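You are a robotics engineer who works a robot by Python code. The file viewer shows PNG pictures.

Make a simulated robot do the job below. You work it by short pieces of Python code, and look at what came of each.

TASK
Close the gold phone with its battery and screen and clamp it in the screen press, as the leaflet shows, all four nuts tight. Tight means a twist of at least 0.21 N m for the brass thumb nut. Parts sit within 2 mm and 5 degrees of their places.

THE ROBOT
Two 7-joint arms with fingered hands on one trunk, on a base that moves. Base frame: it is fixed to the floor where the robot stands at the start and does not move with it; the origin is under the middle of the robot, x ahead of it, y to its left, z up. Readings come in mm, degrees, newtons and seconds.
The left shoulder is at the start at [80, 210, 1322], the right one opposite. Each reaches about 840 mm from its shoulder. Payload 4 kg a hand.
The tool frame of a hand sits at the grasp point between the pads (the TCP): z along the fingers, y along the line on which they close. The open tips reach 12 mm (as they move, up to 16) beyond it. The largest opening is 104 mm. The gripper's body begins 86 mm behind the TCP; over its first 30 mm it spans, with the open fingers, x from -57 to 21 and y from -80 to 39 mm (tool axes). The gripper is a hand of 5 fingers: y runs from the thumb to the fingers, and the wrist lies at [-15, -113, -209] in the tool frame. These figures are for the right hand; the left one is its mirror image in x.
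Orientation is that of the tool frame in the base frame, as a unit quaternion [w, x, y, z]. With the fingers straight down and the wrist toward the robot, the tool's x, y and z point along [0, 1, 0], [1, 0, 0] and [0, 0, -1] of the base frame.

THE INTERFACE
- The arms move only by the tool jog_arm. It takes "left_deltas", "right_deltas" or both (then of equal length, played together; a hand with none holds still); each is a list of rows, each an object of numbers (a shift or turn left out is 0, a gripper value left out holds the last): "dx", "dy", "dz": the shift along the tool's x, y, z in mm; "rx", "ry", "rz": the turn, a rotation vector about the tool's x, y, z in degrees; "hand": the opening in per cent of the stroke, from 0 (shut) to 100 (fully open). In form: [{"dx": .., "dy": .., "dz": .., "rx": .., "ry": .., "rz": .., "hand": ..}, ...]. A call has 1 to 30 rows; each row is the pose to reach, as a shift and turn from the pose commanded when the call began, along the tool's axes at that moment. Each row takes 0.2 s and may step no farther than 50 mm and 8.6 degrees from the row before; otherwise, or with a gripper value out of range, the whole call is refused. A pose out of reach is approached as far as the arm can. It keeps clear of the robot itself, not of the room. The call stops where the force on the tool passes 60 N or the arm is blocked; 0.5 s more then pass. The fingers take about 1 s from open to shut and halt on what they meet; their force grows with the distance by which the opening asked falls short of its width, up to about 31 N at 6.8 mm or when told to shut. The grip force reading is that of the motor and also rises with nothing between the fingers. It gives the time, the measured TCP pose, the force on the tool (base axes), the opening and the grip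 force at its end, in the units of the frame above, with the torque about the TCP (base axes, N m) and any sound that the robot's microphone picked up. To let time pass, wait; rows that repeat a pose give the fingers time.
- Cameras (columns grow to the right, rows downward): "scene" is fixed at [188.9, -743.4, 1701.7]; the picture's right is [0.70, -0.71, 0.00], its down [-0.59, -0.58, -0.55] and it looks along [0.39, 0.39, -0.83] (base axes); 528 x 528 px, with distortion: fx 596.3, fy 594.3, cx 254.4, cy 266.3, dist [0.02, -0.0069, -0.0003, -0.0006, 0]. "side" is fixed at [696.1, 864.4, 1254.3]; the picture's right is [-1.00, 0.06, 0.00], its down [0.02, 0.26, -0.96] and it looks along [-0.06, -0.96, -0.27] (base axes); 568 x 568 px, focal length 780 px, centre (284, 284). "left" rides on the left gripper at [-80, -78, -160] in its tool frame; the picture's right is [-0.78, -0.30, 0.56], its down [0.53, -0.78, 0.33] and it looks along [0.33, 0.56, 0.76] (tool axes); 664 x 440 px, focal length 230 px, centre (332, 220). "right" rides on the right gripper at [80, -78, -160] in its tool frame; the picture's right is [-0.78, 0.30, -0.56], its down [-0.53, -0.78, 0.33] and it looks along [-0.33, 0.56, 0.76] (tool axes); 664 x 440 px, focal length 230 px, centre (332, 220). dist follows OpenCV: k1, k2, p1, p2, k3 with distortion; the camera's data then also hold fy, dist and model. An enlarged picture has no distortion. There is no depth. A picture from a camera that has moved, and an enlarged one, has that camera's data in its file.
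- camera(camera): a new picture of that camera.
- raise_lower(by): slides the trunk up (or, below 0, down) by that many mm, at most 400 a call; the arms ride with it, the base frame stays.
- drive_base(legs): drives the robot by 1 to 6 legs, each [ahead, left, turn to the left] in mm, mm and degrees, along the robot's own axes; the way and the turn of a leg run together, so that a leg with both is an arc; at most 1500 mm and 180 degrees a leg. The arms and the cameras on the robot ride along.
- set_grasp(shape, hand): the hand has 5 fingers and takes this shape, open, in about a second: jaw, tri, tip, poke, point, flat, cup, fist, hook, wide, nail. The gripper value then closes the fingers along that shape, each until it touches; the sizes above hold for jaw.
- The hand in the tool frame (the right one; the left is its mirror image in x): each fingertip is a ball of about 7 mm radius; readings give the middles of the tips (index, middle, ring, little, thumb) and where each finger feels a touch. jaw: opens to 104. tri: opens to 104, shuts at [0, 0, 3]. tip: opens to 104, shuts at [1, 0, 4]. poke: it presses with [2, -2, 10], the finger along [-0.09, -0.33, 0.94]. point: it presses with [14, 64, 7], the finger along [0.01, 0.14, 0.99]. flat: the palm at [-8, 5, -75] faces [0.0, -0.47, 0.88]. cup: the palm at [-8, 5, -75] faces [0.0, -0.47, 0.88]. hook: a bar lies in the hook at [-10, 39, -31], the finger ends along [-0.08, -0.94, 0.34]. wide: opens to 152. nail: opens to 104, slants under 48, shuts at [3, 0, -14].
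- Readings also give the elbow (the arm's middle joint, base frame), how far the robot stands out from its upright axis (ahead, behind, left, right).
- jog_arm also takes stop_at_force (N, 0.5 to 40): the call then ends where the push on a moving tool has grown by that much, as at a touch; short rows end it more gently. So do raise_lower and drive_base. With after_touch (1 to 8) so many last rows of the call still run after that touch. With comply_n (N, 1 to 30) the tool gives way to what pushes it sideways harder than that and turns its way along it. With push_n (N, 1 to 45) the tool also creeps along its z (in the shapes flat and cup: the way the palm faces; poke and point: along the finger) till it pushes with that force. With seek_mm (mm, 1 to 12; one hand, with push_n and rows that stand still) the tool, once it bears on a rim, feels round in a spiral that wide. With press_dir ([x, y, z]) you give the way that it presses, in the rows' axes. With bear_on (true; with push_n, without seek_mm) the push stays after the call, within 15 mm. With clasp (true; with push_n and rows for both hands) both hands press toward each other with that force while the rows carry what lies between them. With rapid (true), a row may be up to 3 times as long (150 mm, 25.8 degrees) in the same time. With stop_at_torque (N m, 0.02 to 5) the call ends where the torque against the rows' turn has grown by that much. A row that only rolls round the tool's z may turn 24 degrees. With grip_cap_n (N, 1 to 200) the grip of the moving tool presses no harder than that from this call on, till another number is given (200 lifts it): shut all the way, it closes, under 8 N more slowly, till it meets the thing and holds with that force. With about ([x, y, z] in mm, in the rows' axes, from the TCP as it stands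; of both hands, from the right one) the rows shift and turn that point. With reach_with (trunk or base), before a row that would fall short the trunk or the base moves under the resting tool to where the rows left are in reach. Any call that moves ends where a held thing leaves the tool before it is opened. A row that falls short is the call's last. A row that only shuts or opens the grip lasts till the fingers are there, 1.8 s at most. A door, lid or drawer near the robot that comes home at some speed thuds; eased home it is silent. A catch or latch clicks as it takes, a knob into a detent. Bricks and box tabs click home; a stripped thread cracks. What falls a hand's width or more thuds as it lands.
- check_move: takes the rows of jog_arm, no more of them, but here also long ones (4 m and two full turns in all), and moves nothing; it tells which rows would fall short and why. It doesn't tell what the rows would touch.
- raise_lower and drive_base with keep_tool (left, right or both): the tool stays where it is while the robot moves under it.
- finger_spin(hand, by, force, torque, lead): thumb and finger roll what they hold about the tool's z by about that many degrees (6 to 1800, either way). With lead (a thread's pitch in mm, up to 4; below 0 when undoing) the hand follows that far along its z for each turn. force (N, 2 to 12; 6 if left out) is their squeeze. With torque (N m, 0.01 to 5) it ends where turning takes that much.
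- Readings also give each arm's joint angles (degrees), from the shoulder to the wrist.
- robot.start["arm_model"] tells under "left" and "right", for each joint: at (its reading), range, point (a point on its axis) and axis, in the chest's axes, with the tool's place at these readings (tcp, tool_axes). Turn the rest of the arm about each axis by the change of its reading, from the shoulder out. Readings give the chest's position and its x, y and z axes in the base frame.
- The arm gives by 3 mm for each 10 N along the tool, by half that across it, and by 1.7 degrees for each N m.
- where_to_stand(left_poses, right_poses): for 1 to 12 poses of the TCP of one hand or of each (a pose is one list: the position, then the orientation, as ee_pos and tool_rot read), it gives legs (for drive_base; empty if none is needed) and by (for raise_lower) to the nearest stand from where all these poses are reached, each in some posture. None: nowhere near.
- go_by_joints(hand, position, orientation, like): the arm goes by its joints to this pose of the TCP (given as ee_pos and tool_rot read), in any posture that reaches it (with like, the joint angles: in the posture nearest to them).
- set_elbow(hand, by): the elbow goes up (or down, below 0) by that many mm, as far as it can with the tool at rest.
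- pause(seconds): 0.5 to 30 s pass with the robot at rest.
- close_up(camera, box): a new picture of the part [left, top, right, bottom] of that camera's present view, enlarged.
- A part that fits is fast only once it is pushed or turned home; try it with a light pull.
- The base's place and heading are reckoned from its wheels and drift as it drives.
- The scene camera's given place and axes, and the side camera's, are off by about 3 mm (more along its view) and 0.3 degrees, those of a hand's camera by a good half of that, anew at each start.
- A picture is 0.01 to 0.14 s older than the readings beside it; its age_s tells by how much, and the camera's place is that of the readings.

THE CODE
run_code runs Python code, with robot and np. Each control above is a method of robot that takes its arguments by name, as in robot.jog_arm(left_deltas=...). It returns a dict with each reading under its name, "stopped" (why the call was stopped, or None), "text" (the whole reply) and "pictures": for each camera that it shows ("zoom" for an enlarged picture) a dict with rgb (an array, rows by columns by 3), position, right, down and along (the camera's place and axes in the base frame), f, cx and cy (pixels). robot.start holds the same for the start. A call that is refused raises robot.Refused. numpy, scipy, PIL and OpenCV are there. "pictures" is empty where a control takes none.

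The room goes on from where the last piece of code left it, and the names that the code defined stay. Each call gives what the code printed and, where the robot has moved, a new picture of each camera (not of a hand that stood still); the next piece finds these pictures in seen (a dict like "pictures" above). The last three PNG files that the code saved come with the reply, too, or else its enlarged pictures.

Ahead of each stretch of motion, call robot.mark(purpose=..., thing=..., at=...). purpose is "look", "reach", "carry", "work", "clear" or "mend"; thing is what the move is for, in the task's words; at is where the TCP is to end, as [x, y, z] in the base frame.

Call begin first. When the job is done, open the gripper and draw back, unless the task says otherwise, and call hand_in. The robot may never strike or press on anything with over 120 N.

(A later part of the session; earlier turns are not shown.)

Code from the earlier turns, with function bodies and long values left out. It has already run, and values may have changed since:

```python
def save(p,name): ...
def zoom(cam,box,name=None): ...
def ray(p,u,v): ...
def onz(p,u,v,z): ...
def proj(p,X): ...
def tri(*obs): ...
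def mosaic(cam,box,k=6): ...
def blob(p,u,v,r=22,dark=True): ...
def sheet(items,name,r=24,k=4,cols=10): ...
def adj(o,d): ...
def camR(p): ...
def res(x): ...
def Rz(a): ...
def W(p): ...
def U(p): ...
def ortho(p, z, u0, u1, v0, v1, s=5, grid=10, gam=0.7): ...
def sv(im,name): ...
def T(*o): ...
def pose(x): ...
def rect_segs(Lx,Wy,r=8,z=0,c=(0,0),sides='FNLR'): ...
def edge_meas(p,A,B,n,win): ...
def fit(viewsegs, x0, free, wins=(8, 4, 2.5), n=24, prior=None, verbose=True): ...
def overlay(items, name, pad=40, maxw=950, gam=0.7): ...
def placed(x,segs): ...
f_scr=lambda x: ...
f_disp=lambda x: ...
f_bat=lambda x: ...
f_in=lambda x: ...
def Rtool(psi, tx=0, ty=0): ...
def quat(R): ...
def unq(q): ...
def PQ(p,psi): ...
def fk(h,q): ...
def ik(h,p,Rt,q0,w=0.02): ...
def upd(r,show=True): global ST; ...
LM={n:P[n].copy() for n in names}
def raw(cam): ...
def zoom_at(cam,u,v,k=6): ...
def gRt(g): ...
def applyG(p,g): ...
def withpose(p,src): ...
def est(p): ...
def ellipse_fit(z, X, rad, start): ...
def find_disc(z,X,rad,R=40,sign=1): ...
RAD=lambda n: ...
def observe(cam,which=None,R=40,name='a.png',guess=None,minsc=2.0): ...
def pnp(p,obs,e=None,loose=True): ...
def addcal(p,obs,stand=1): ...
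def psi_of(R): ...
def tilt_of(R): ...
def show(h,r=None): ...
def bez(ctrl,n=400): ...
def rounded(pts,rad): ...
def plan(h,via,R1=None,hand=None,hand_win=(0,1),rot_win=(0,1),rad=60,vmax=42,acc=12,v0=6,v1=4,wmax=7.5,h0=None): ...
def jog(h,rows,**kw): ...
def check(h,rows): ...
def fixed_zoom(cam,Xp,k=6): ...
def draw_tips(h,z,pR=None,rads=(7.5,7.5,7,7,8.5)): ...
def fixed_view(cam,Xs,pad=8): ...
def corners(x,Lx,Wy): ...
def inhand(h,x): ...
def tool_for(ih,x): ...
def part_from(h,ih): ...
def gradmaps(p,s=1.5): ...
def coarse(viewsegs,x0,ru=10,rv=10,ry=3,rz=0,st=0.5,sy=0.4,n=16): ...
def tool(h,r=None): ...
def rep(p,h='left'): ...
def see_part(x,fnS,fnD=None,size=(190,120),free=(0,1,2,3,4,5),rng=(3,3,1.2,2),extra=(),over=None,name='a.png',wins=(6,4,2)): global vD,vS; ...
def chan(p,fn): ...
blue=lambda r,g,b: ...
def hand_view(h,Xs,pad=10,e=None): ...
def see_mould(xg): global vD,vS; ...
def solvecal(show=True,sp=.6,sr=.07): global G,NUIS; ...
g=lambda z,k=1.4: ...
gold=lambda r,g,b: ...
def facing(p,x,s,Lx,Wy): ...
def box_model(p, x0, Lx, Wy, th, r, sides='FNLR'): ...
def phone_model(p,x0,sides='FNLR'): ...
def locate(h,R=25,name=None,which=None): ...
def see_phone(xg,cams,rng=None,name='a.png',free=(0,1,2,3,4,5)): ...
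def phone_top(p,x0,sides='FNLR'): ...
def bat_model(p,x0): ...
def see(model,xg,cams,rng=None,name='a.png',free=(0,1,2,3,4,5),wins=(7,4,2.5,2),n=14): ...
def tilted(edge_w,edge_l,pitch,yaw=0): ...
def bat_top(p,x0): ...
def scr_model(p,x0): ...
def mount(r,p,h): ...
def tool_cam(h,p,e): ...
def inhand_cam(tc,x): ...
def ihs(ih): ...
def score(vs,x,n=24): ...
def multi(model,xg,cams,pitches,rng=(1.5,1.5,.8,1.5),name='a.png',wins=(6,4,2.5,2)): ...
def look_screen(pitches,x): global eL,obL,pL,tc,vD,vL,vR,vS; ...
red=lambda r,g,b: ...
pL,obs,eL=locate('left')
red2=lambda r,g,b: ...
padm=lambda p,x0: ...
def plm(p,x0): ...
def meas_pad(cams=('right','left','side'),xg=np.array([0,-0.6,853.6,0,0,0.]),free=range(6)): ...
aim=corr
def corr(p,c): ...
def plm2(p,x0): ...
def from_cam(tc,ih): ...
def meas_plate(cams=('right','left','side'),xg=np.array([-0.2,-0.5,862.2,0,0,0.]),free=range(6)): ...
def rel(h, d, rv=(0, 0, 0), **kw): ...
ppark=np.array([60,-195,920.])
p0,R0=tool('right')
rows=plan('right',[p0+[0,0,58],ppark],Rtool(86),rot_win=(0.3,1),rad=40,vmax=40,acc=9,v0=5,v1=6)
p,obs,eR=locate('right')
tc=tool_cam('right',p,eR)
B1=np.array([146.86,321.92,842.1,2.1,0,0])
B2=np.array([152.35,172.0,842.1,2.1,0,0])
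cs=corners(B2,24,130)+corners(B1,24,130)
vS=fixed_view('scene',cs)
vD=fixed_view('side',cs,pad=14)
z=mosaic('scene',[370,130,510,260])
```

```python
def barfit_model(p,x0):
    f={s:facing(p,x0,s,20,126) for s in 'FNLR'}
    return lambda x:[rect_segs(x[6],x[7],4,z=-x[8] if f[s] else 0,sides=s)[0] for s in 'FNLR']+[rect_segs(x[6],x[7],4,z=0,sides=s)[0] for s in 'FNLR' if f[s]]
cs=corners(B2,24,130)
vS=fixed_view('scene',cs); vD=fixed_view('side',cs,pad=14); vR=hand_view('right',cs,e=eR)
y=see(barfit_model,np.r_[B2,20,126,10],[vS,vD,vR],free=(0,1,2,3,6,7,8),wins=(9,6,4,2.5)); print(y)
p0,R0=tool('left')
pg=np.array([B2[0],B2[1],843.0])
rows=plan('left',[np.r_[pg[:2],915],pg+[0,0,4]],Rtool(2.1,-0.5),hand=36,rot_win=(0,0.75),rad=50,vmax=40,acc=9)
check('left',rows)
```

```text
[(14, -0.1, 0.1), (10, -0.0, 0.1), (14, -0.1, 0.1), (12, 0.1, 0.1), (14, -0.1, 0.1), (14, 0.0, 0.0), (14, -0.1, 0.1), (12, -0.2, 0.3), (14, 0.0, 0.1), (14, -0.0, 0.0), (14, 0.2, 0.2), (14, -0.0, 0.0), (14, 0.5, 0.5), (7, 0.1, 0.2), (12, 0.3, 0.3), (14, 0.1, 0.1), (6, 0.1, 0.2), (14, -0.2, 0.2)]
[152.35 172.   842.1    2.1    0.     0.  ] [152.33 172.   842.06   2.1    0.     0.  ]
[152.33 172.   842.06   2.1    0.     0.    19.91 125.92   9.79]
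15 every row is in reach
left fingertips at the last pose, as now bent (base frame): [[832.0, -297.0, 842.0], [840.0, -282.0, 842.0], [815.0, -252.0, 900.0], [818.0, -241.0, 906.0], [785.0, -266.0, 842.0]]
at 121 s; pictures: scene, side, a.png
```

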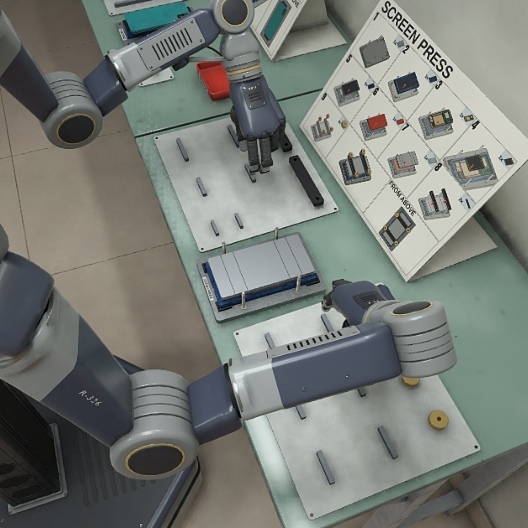

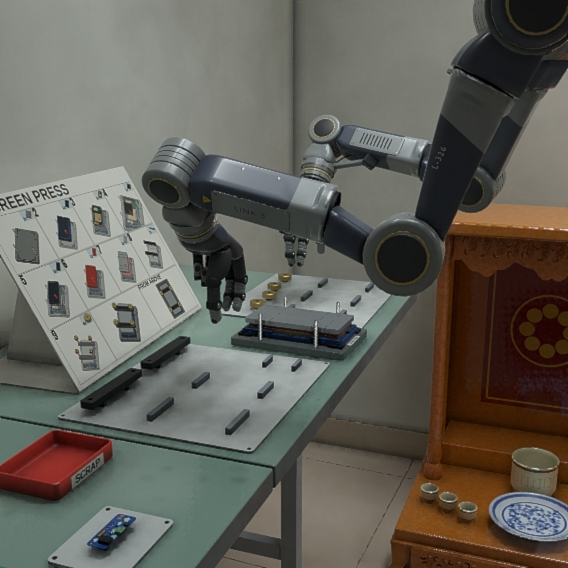

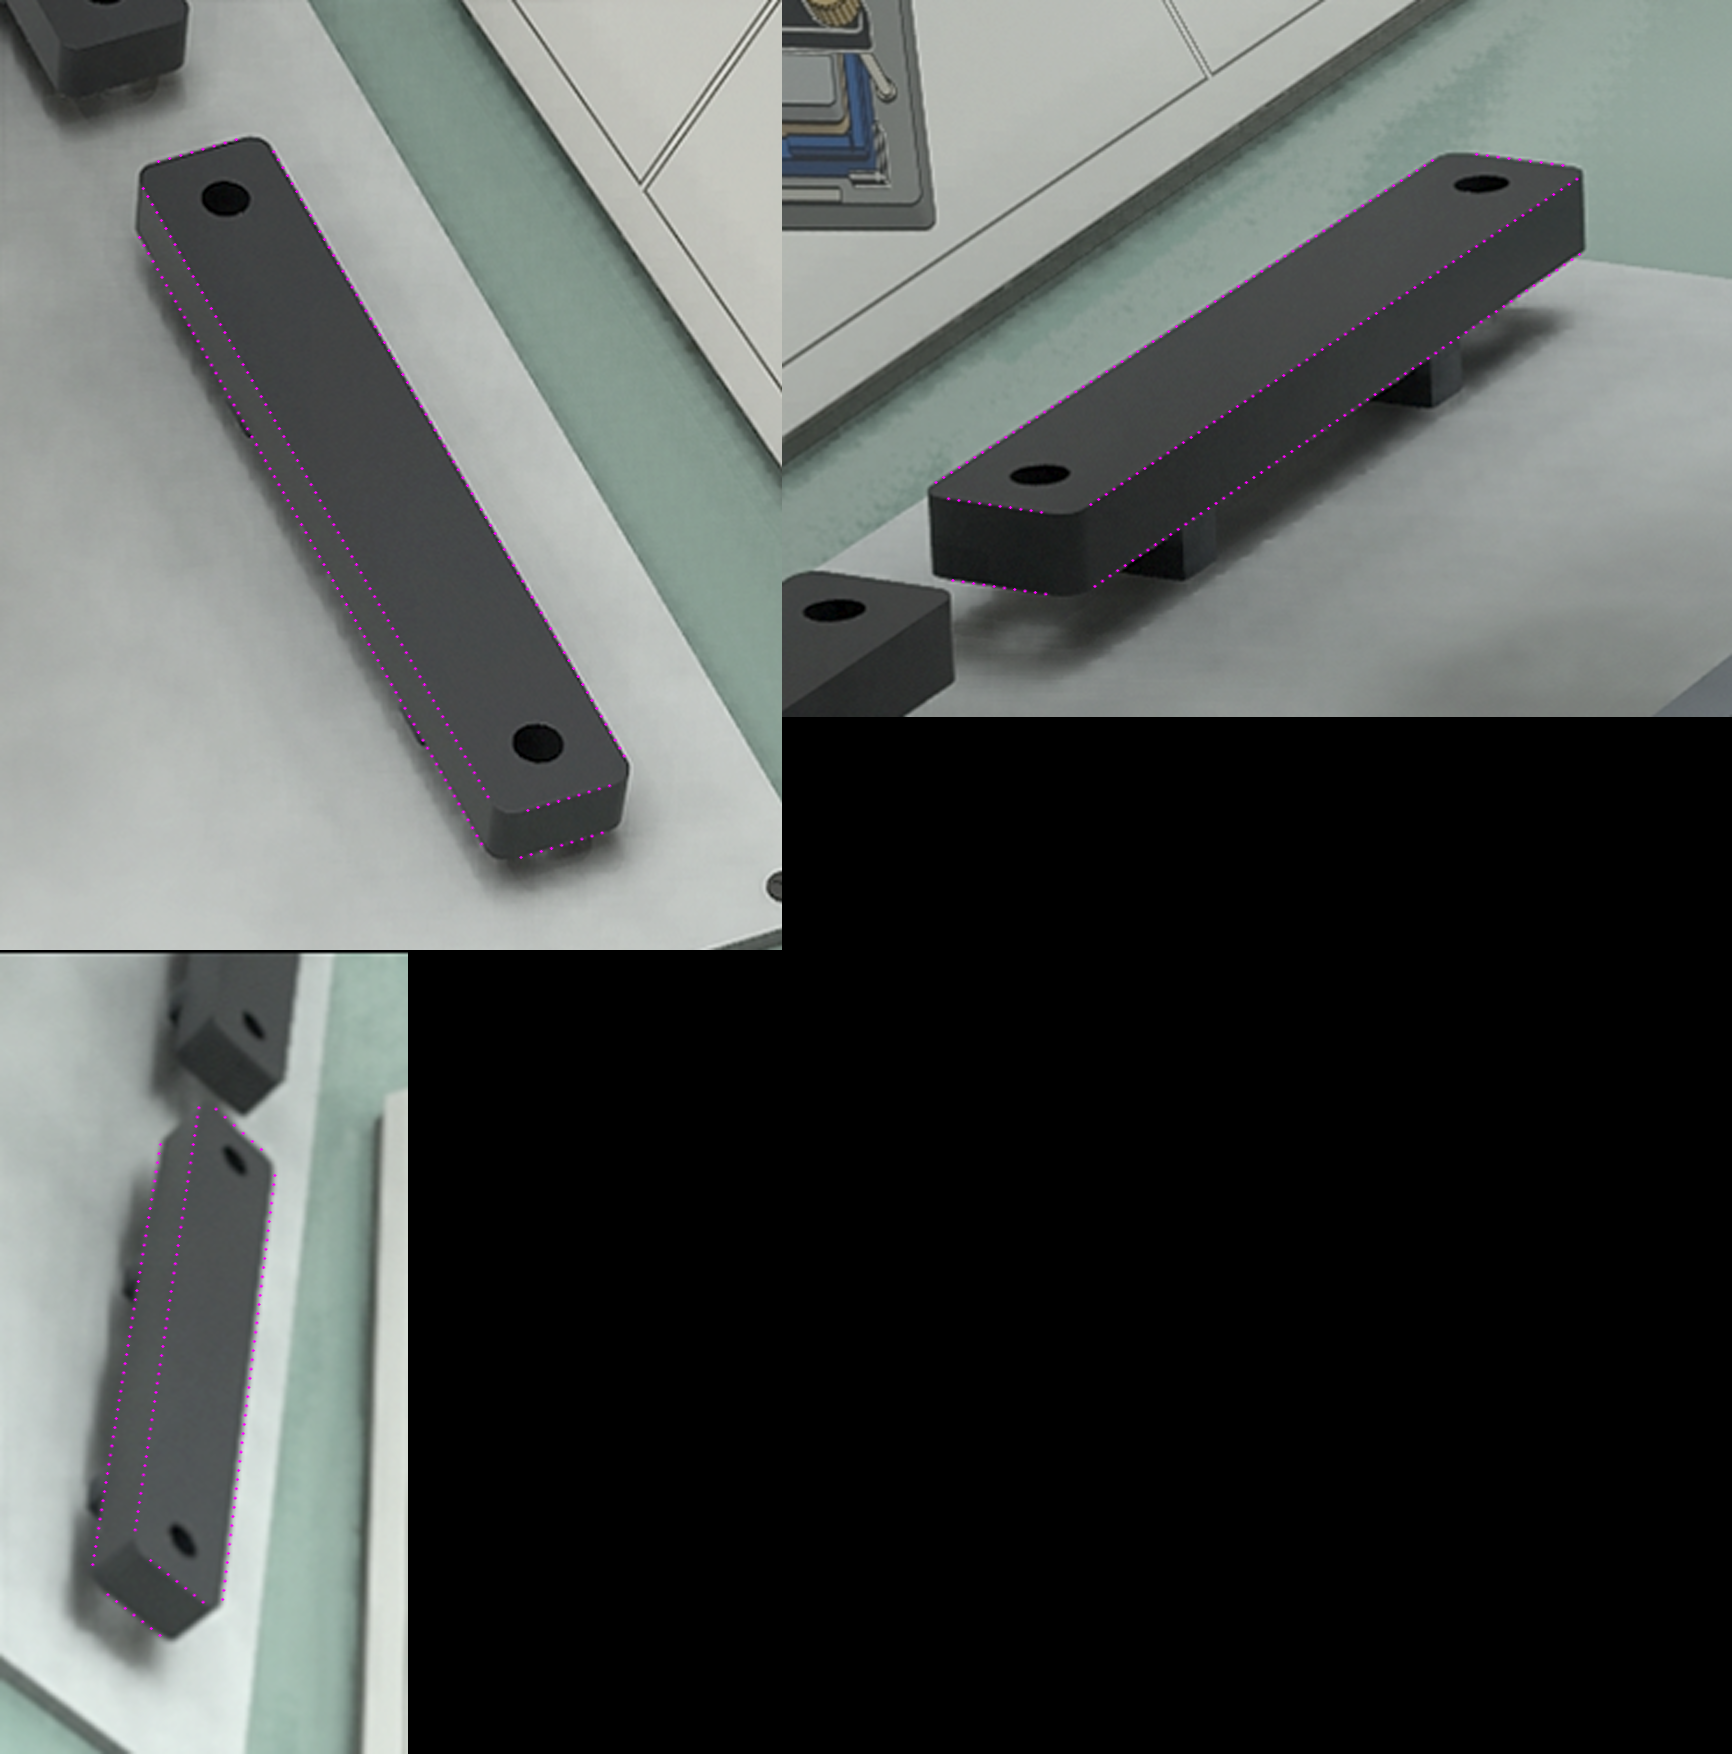

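```python
robot.mark(purpose='reach',thing='black bar',at=rep(pg,'left'))
r=jog('left',rows)
p,obs,eL=locate('left'); tc=tool_cam('left',p,eL); print(tc[0], psi_of(tc[1]), tilt_of(tc[1]))
```

```text
left t 124.2 tcp [152.47 171.98 845.91] psi 2.00 tilt [ 0.14 -0.22] F [ 0.76  0.04 -0.7 ] T [-0.02 -0.02  0.02] gap 39.2 grip 0.1 stop None
   tips [[-9.1, 26.3, 4.2], [8.8, 27.2, 4.5], [25.2, -7.2, -54.6], [35.9, -8.1, -61.1], [-0.5, -26.9, 2.9]] q [-1.4, 20.9, -4.9, 69.3, -4.3, -53.2, 10.5] {}
    ["left joints allow a turn about the tool's z of: [100.0, -100.0]"]
pnp left [-0.89  0.15 -0.04 -0.09  0.09  0.05] sd [0.61 0.56 0.22 0.16 0.16 0.05] {'B1b': 0.0, 'B2b': 0.0, 'TL_fr': 0.0}
[151.25 170.91 845.85] 2.1910456597139416 [ 0.15 -0.22]
at 124 s; pictures: scene, left, side, 1091_zoom.png, 1092_zoom.png, 1093_zoom.png
```

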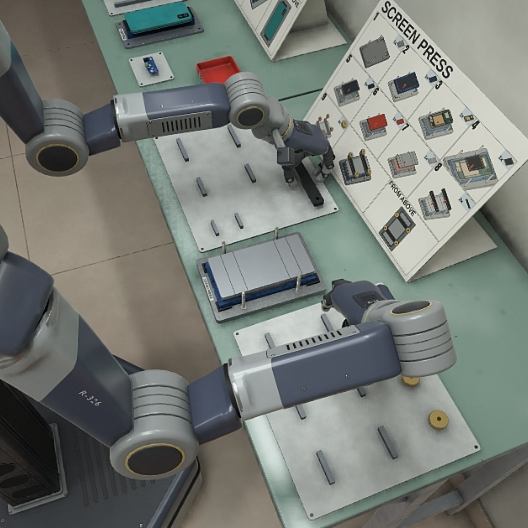

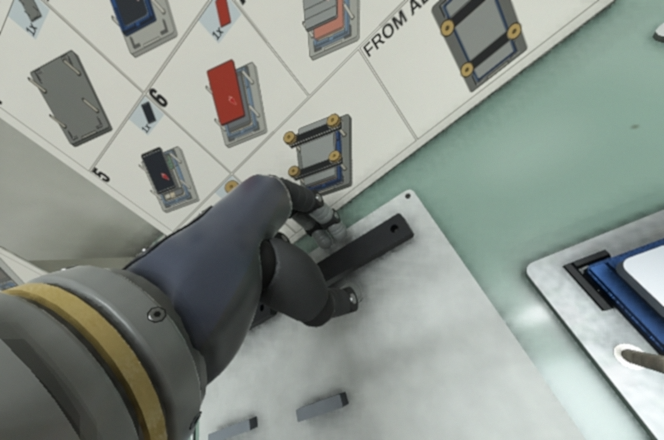

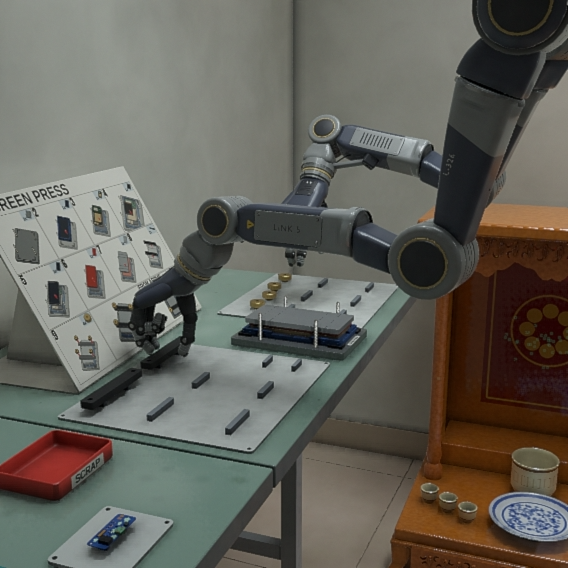

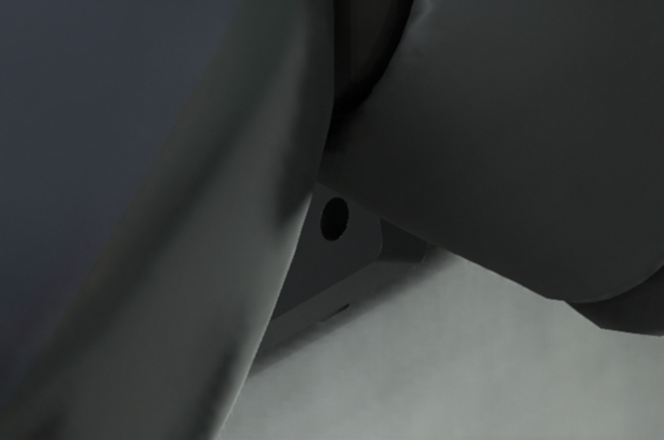

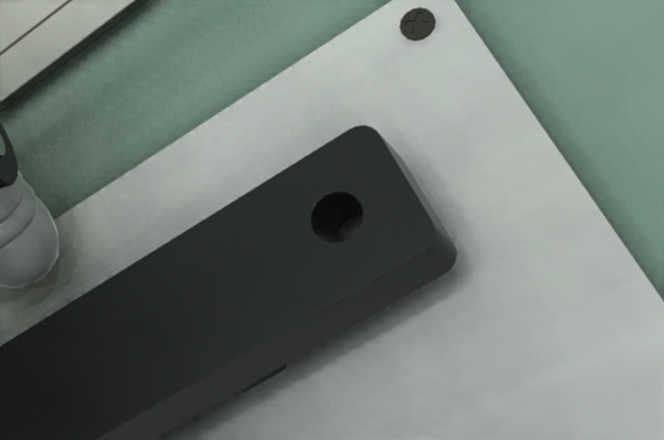

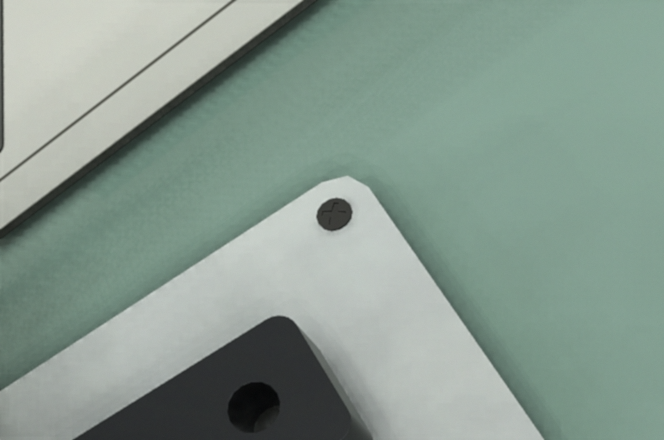

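```python
pt,Rt_=aim('left',tc,np.array([152.3,171.9,842.4]),Rtool(2.1,-1.0,0))
rows=plan('left',[pt],Rt_,vmax=2.5,acc=2,v0=2,v1=1,hand=28)
last=dict(rows[-1]); rows+= [dict(last,hand=23),dict(last,hand=8)]
r=jog('left',rows,grip_cap_n=18)
for k in ('B2a','B2b'): LM_old=globals().setdefault('LM_old',{}); LM_old[k]=LM[k]
p,obs,eL=locate('left'); tc=tool_cam('left',p,eL); print(tc[0], psi_of(tc[1]), tilt_of(tc[1]))
def bar_model(p,x0):
    f={s:facing(p,x0,s,20,126) for s in 'FNLR'}
    return lambda x:[rect_segs(19.95,125.95,4,z=-9.9 if f[s] else 0,sides=s)[0] for s in 'FNLR']+[rect_segs(19.95,125.95,4,z=0,sides=s)[0] for s in 'FNLR' if f[s]]
def meas_bar(xg,cams=('left','right','side','scene'),free=range(6),wins=(8,5,3,2),rng=None):
    cs=corners(xg,26,132); vs=[hand_view(c,cs,e={'right':eR,'left':eL}[c]) if c in('left','right') else fixed_view(c,cs,pad=10) for c in cams]
    globals()['VS']=vs
    return see(bar_model,xg,vs,wins=wins,free=free,rng=rng)
b=meas_bar(B2,free=(0,1,3))
ih_b=inhand_cam(tc,b); print(ih_b[0])
```

```text
left t 126.0 tcp [152.92 172.65 842.91] psi 2.16 tilt [ 1.18 -0.04] F [ 0.31 -1.07 -0.3 ] T [-0.02  0.01 -0.01] gap 20.8 grip 17.9 stop None
   tips [[-8.4, 17.1, 3.1], [8.7, 16.5, 3.0], [25.0, -6.8, -60.6], [35.6, -8.4, -67.8], [-1.5, -12.1, 2.5]] q [-1.4, 20.3, -5.0, 68.9, -4.9, -51.2, 10.8] {'left_touch': [[-8.2, 12.6, 3.1], [7.5, 11.7, 3.2], None, None, [-0.4, -7.7, 1.8]]}
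    ["left joints allow a turn about the tool's z of: [100.0, -100.0]"]
pnp left [10.56  3.35  1.78  1.03 -2.67 -0.29] sd [0.95 6.66 1.62 1.78 0.39 0.35] {'B1b': 0.0, 'B2b': 25.1, 'TL_fr': 0.0}
[153.06 171.22 839.62] 2.697549418268842 [3.45 1.72]
   [(1, -0.4, 0.4), (3, -1.2, 1.2), 0, (13, -0.2, 0.2), (2, -1.7, 1.7), 0, (14, -0.4, 0.4), (7, 0.5, 0.8), (7, 0.3, 0.5), (14, 0.8, 0.8), (8, 1.1, 1.1), (14, 0.3, 0.3), (12, 0.5, 0.5), (11, 0.5, 0.5), (14, 0.5, 0.5), (7, -1.3, 1.3), (9, 1.3, 1.3), (14, 0.3, 0.3), (12, 0.1, 0.1), (8, -0.3, 0.3), (3, -0.7, 0.7), (12, 0.5, 0.5), (7, 0.3, 0.4), (14, 0.2, 0.2)]
[152.35 172.   842.1    2.1    0.     0.  ] [154.34 171.86 842.1    4.26   0.     0.  ]
[ 0.64  1.46 -2.38]
at 126 s; pictures: scene, left, side, a.png
```

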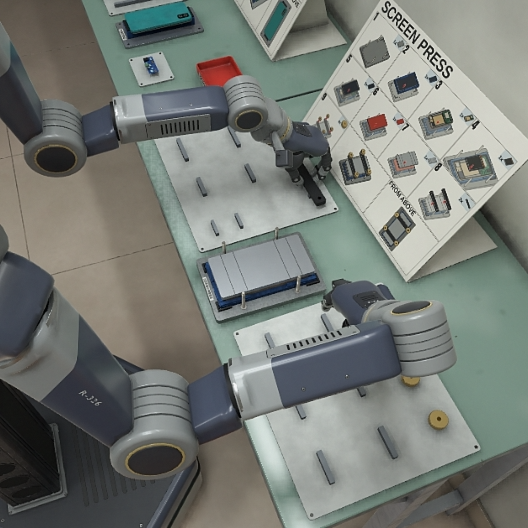

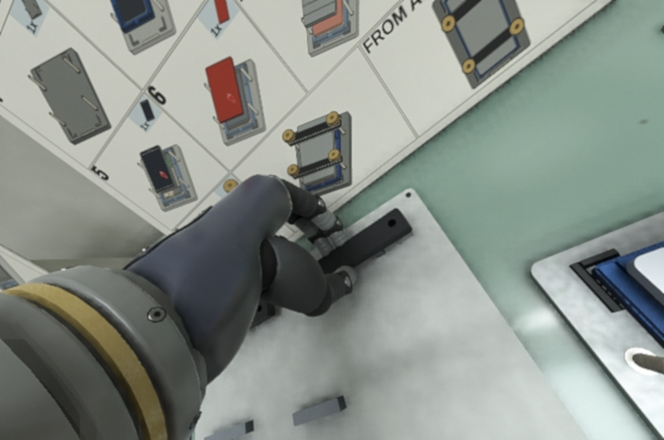

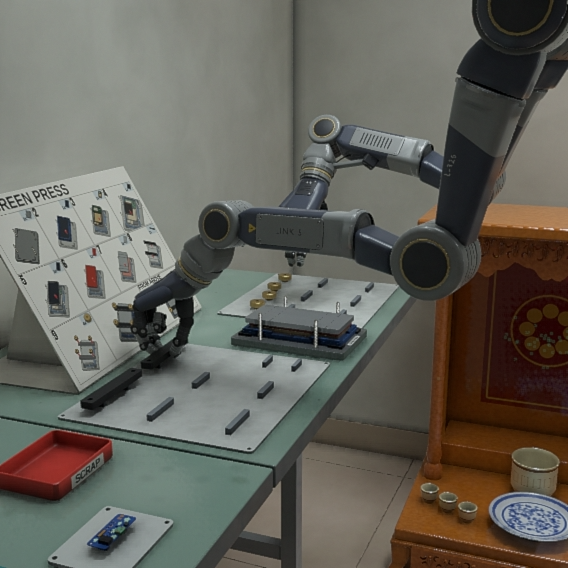

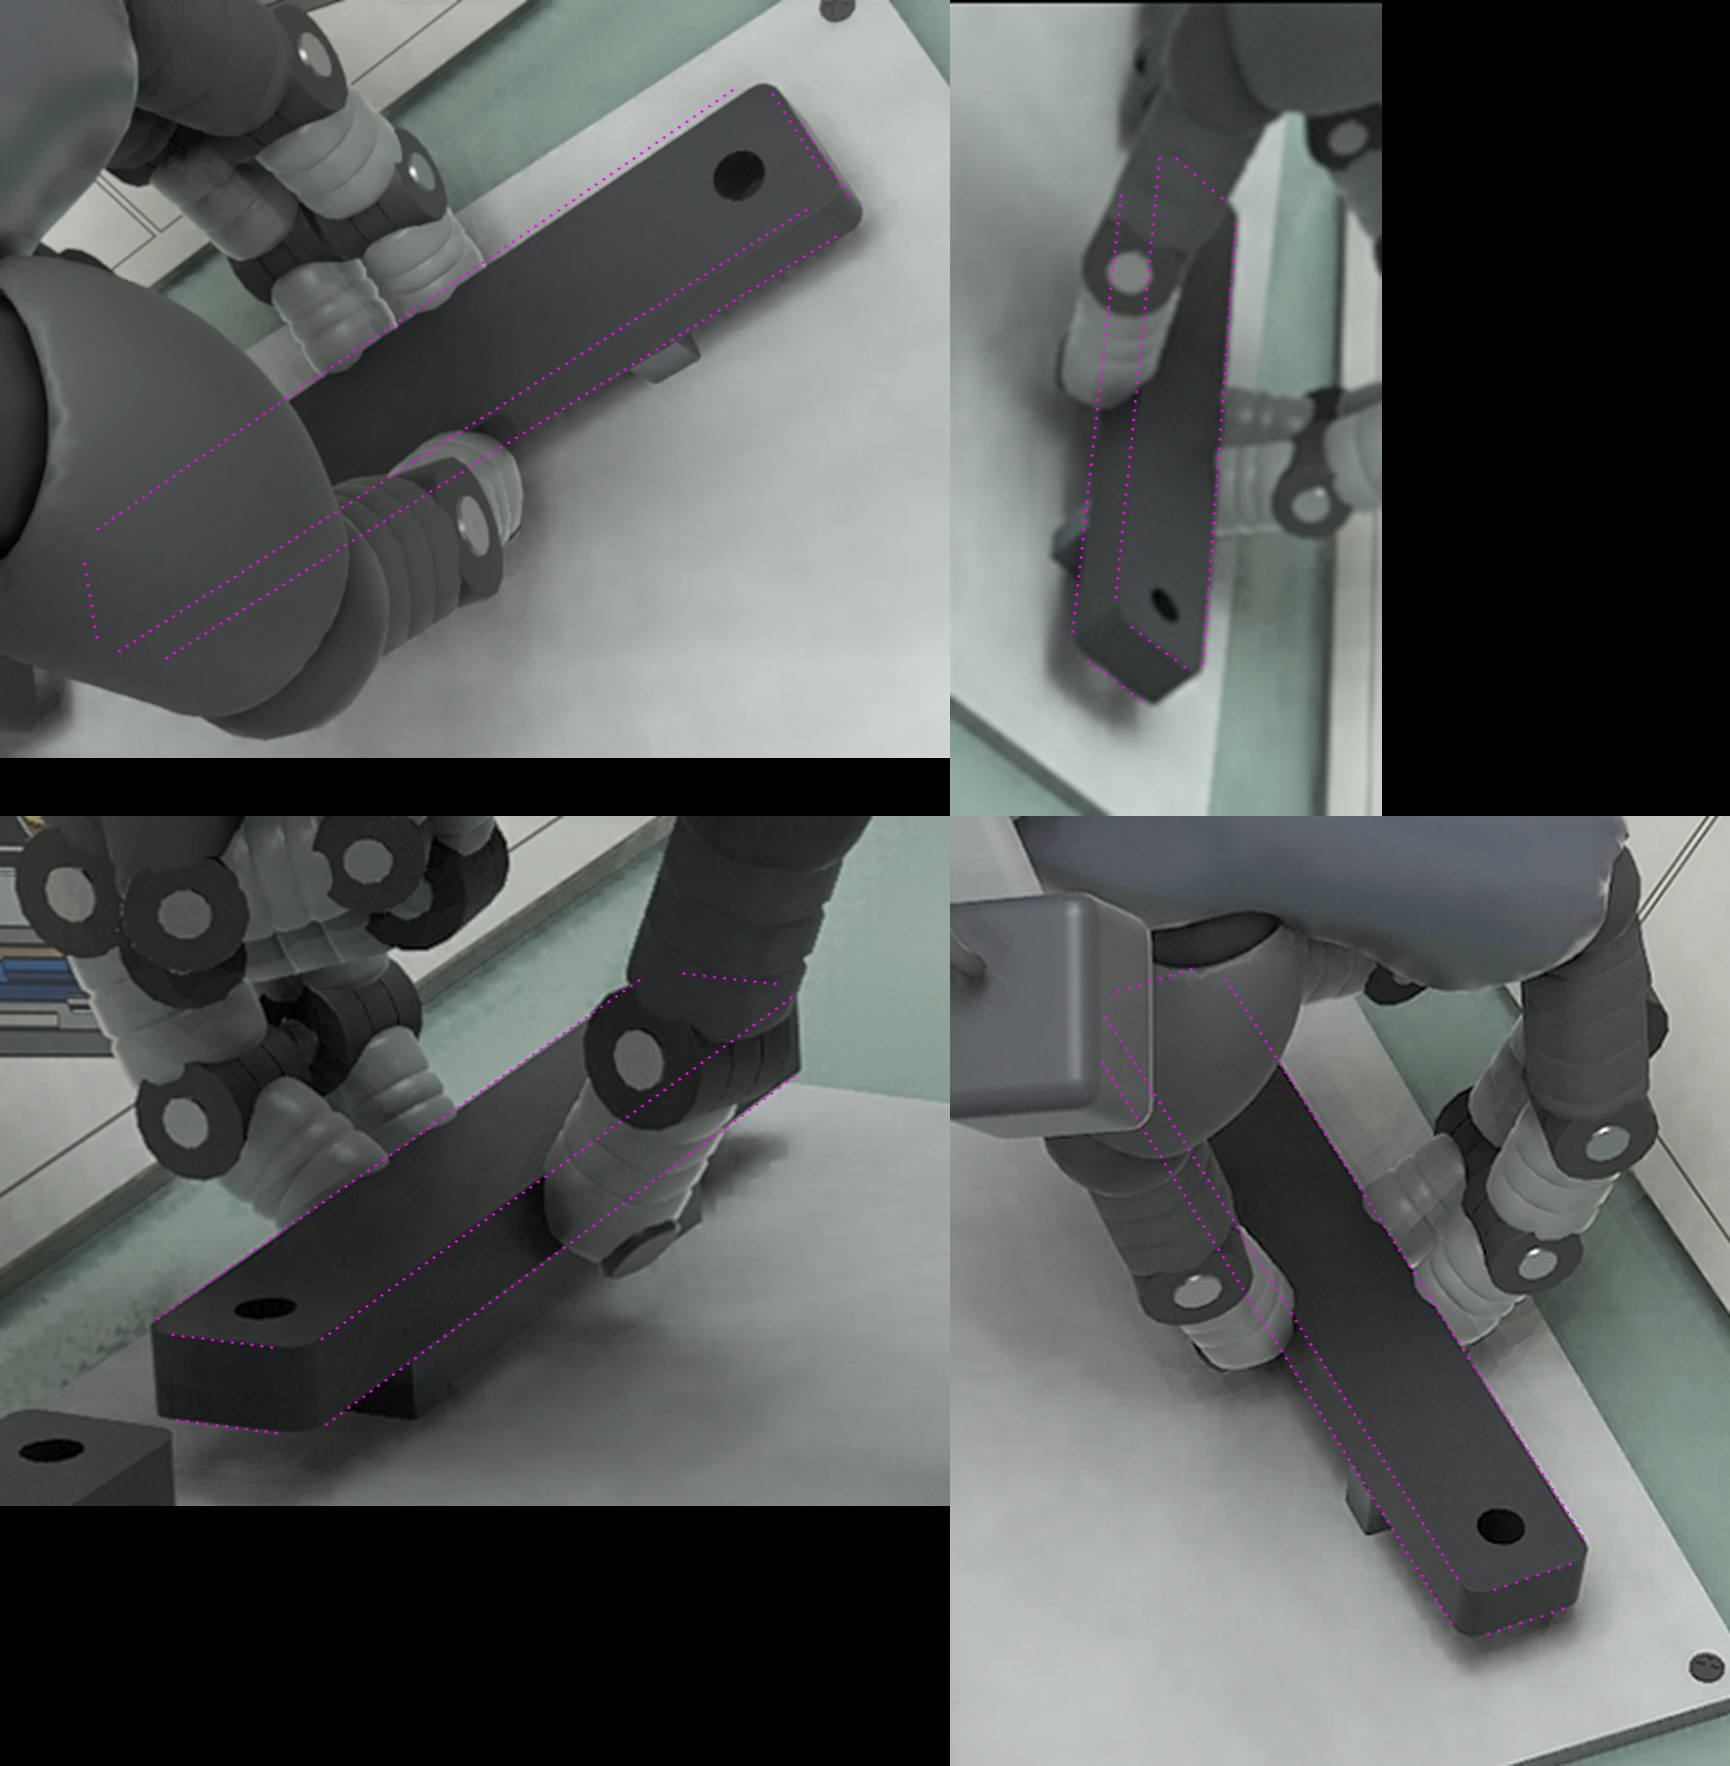

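```python
for k in ('B2a','B2b'): LM.pop(k,None)
p0,R0=tool('left')
ih=inhand('left',b); print(ih[0])
pt,Rt_=tool_for(ih,np.array([48.0,0,872.2,0,0,0.])); print(pt,psi_of(Rt_),tilt_of(Rt_))
ph=pt+[0,0,22.5]
via=[p0+[0,0,72],np.r_[ph[:2],915],ph]
rows=plan('left',via,Rt_,rot_win=(0.2,0.8),rad=50,vmax=34,acc=6,v0=3,v1=4); print(len(rows))
robot.mark(purpose='carry',thing='black bar',at=rep(pt,'left'))
r=jog('left',rows)
p,obs,eL=locate('left'); tc=tool_cam('left',p,eL); print(tc[0], psi_of(tc[1]), tilt_of(tc[1]))
xg=part_from('left',ih); print(xg)
```

```text
[-0.84  1.37  0.84]
[ 46.65   0.89 873.01] -2.093559154511135 [ 1.17 -0.12]
13
left t 129.0 tcp [ 45.92   0.49 894.51] psi -1.91 tilt [ 0.86 -0.15] F [ 0.4  -0.14  0.2 ] T [-0.    0.01  0.03] gap 19.6 grip 17.8 stop None
   tips [[-8.4, 17.1, 3.1], [8.7, 16.5, 3.0], [24.4, -3.9, -66.4], [37.5, -5.4, -71.3], [-1.5, -12.1, 2.5]] q [-22.1, 14.0, -15.9, 87.3, -19.0, -70.1, 38.5] {'left_touch': [[-7.7, 13.0, 3.3], [8.0, 11.5, 3.1], None, None, [0.5, -7.4, 2.3]]}
    ["left joints allow a turn about the tool's z of: [180.0, -140.0]"]
pnp left [-0.36 -0.17 -0.78 -0.02 -0.13  0.17] sd [0.21 0.21 0.09 0.04 0.05 0.03] {'N1': 0.3, 'NL': 0.6, 'NR': 0.5, 'TL_fr': 0.3, 'TR_fl': 0.6}
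[ 44.99  -0.68 894.15] -1.8794751173585265 [0.9  0.02]
[ 47.27  -0.4  893.69   0.19  -0.03   0.31]
at 129 s; pictures: scene, left, side, 1120_zoom.png, 1121_zoom.png, 1122_zoom.png
```

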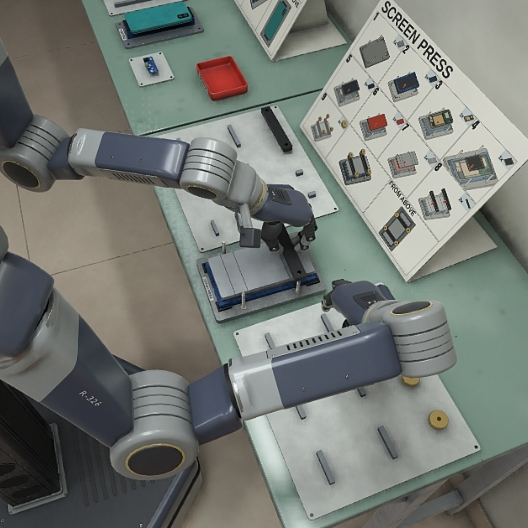

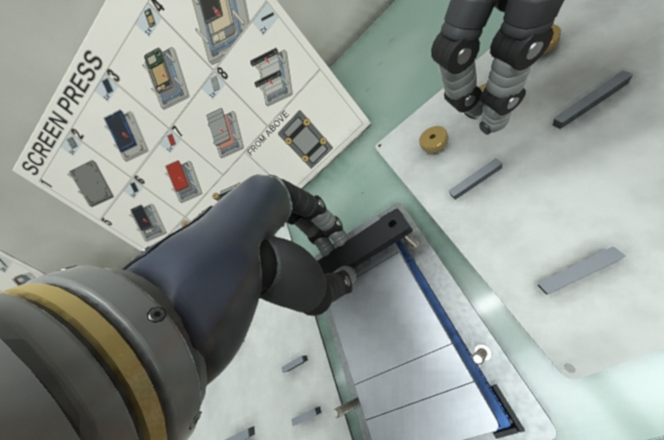

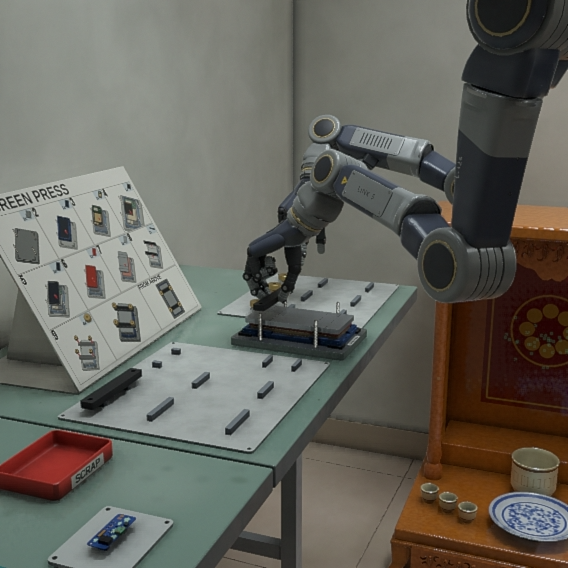

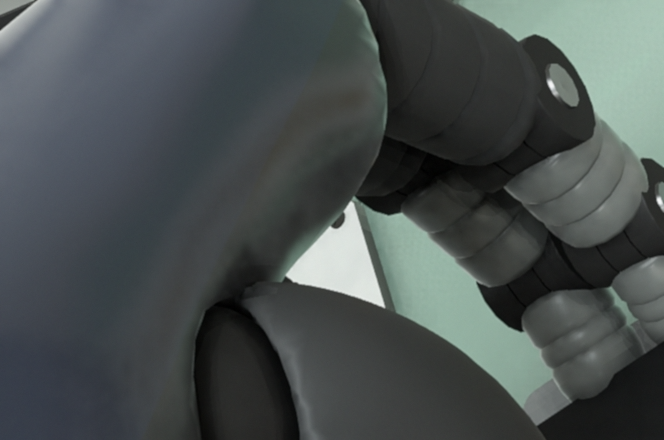

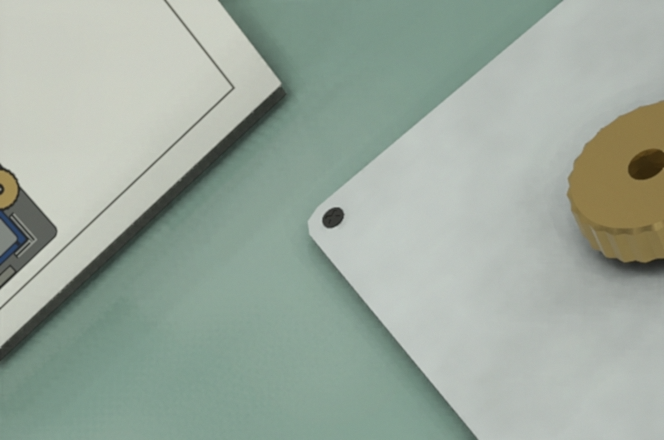

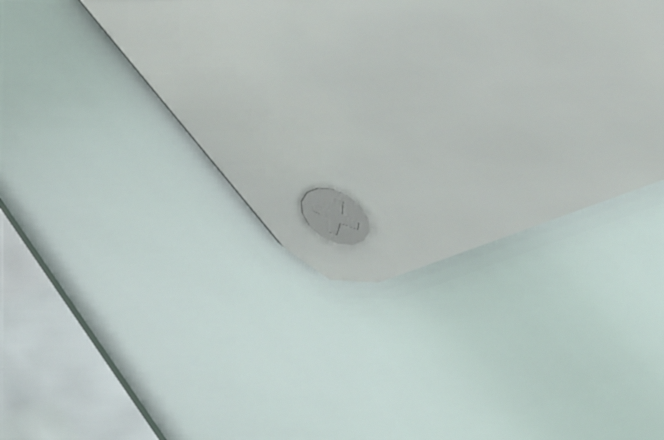

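```python
pR,obs,eR=locate('right')
b1=meas_bar(xg)
```

```text
pnp right [ 0.01  0.14 -1.13  0.11  0.01 -0.03] sd [0.32 0.17 0.13 0.02 0.05 0.02] {'B1b': 25.2, 'FR': 26.5, 'N1': 0.1, 'N3': 0.2, 'NR': 22.6, 'TL_fr': 0.3, 'TL_nl': 0.0, 'TR_fl': 7.6, 'TR_nl': 0.2}
   [(8, -0.2, 0.2), (7, 0.6, 0.6), 0, (6, 0.3, 0.3), (8, -0.1, 0.3), (14, -0.1, 0.1), (13, 0.6, 0.6), (9, -0.1, 0.2), (14, 0.2, 0.2), (14, 0.6, 0.6), (10, 0.2, 0.4), (14, -0.4, 0.4), (13, 0.2, 0.3), (10, 0.2, 0.2), (14, 0.2, 0.2), (3, 0.0, 0.3), (10, -0.0, 0.2), (14, -0.1, 0.1), (12, -0.1, 0.1), (9, 0.1, 0.2), 0, (14, 0.2, 0.2), (9, 0.0, 0.2), (14, 0.0, 0.0)]
[ 47.27  -0.4  893.69   0.19  -0.03   0.31] [ 46.96  -0.76 893.92  -0.18   0.23   0.99]
at 129 s; pictures: a.png
```

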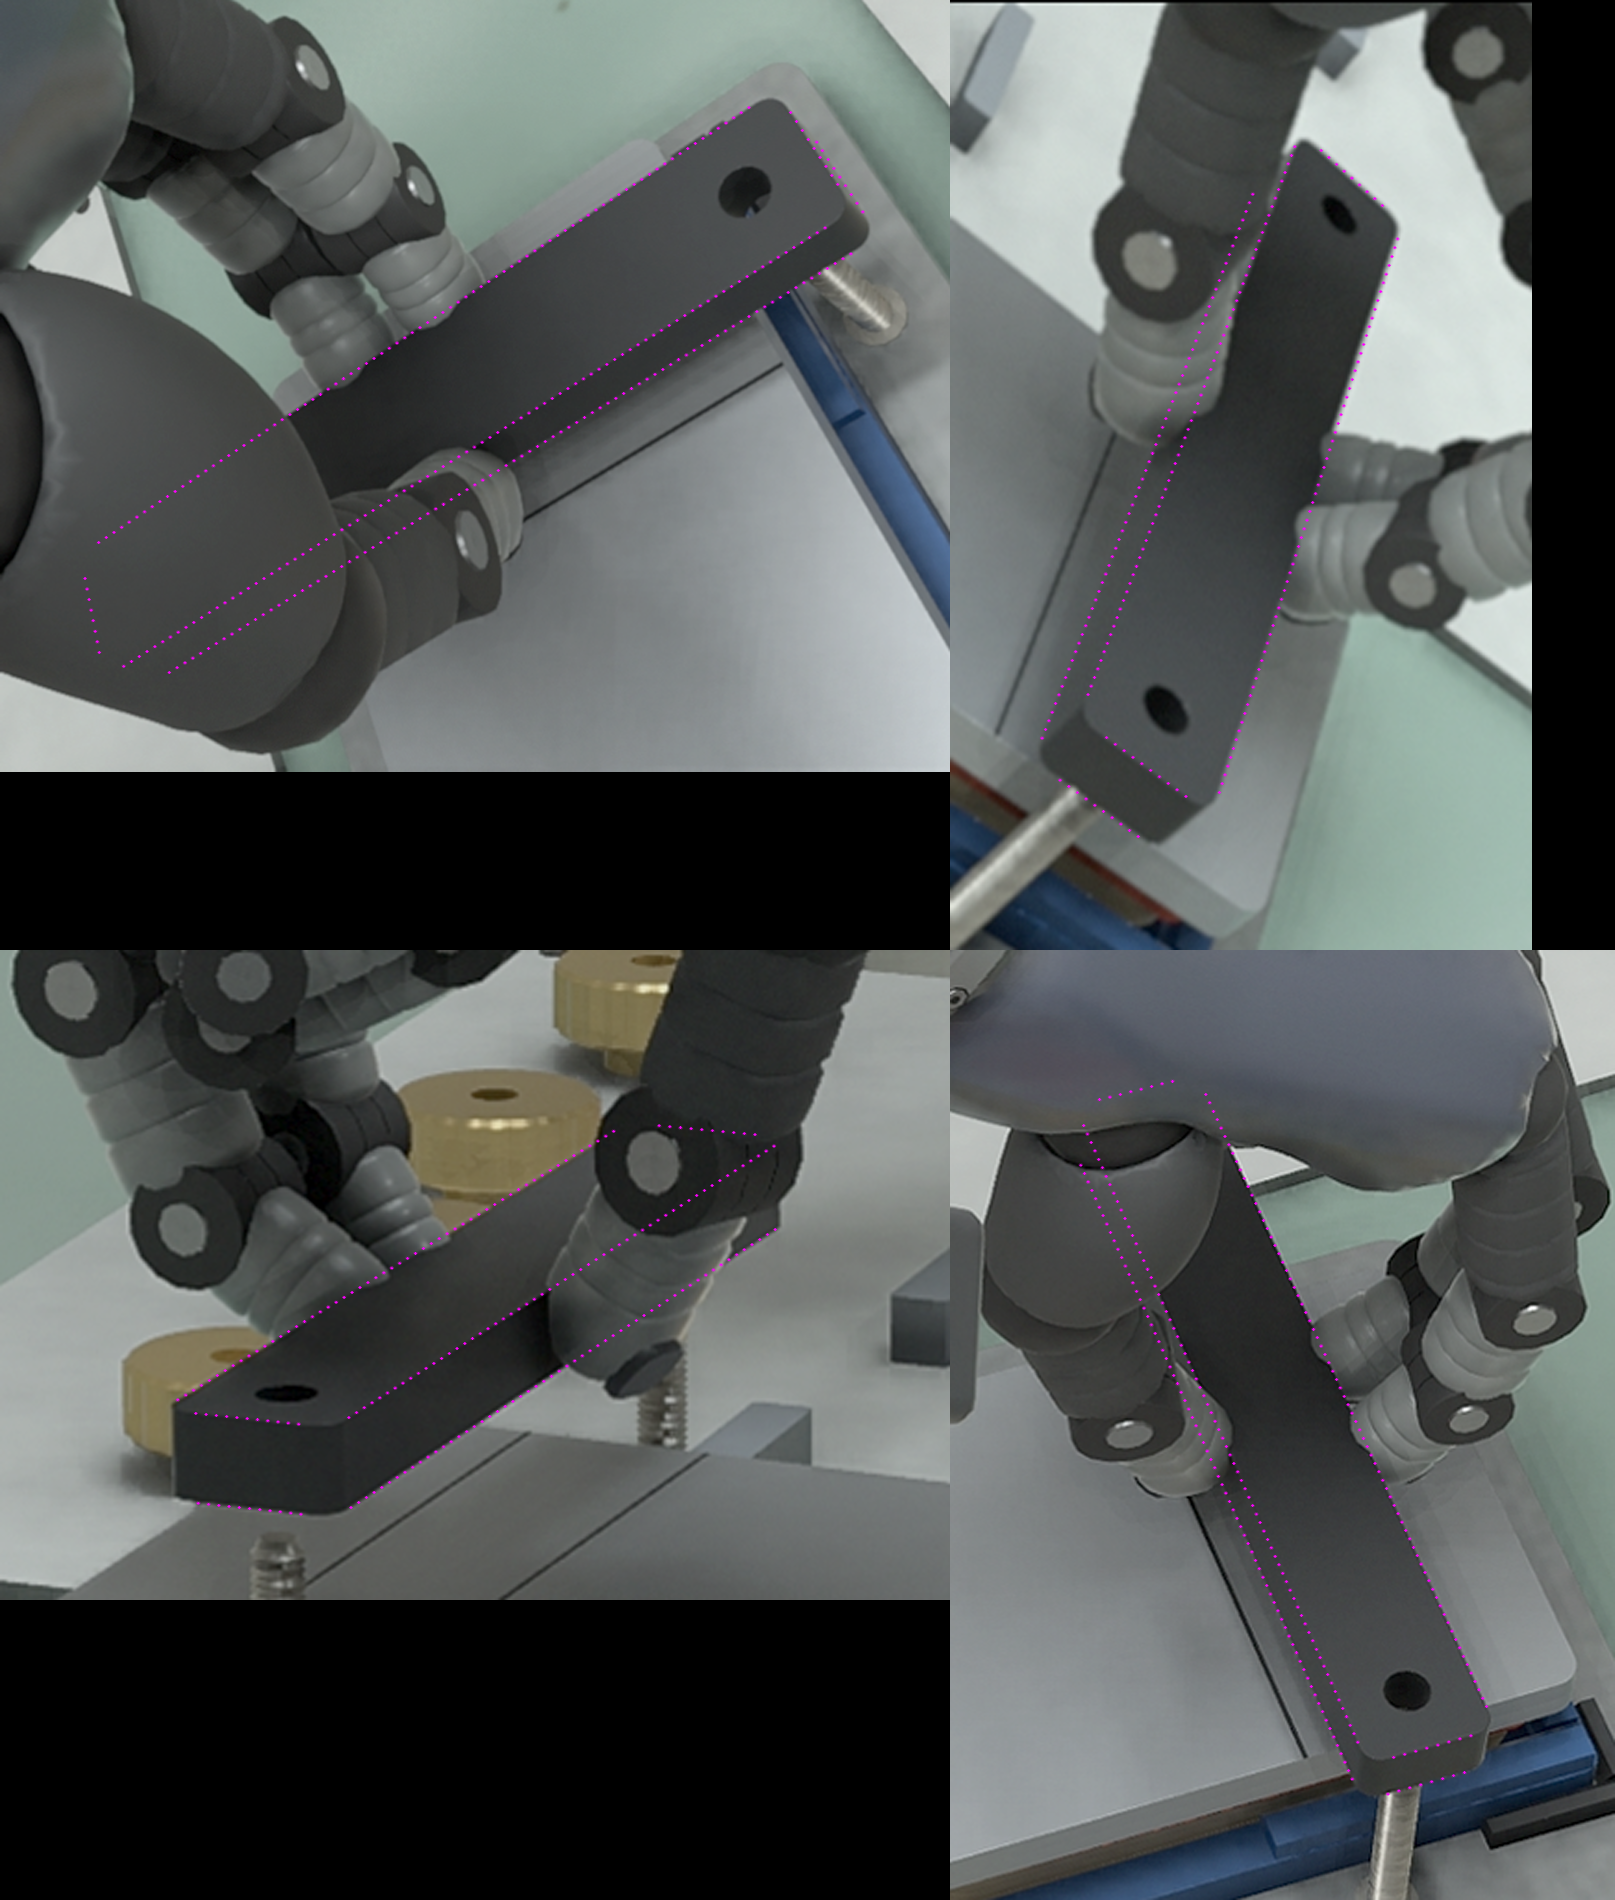

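```python
ih=inhand('left',b1)
xt=np.array([48.03,0,889.7,0,0,0.])
pt,Rt_=tool_for(ih,xt); p0,R0=tool('left'); print(pt-p0)
rows=plan('left',[pt],Rt_,vmax=2.5,acc=2,v0=2,v1=1); print(len(rows))
r=jog('left',rows)
p,obs,eL=locate('left',which=['N1','NL','NR','TR_fl','TR_nl','TL_fr']); tc=tool_cam('left',p,eL); print(tc[0], psi_of(tc[1]), tilt_of(tc[1]))
b2=meas_bar(xt)
```

```text
[ 1.06  0.76 -4.24]
3
left t 130.1 tcp [ 48.35   2.13 890.91] psi -1.85 tilt [ 1.91 -0.  ] F [-0.35  0.94 -0.8 ] T [ 0.04 -0.    0.01] gap 19.6 grip 17.6 stop None
   tips [[-8.4, 17.1, 3.1], [8.7, 16.5, 3.0], [24.4, -3.9, -66.4], [37.5, -5.4, -71.3], [-1.5, -12.1, 2.5]] q [-22.0, 13.3, -16.0, 86.8, -20.2, -68.2, 39.2] {'left_touch': [[-8.8, 11.4, 3.0], [8.2, 12.2, 3.4], None, None, [1.2, -8.1, 2.3]]}
    ["left joints allow a turn about the tool's z of: [190.0, -140.0]"]
pnp left [ 0.07 -0.07  0.25 -0.06  0.07  0.06] sd [0.17 0.17 0.06 0.03 0.04 0.03] {'N1': 0.2, 'NL': 0.3, 'NR': 0.3, 'TR_fl': 0.3, 'TL_fr': 0.1}
[ 47.25   0.13 890.33] -1.8473144037494602 [ 1.99 -0.04]
   [(9, -0.1, 0.1), (6, 0.5, 0.5), 0, (7, 0.2, 0.2), (8, -0.0, 0.1), (14, -0.0, 0.0), (13, 0.7, 0.7), (7, 0.0, 0.1), (14, 0.4, 0.4), (14, 0.2, 0.2), (11, 0.2, 0.4), (14, -0.6, 0.6), (12, 0.4, 0.4), (12, 0.1, 0.2), (13, 0.3, 0.3), (7, -0.9, 0.9), (9, -0.0, 0.2), (14, -0.0, 0.0), (13, -0.1, 0.1), (7, -0.0, 0.2), 0, (14, 0.2, 0.2), (9, 0.0, 0.2), (14, 0.0, 0.0)]
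[ 48.03   0.   889.7    0.     0.     0.  ] [ 49.23   0.03 890.17  -0.18   0.28  -0.17]
at 130 s; pictures: scene, left, side, a.png
```

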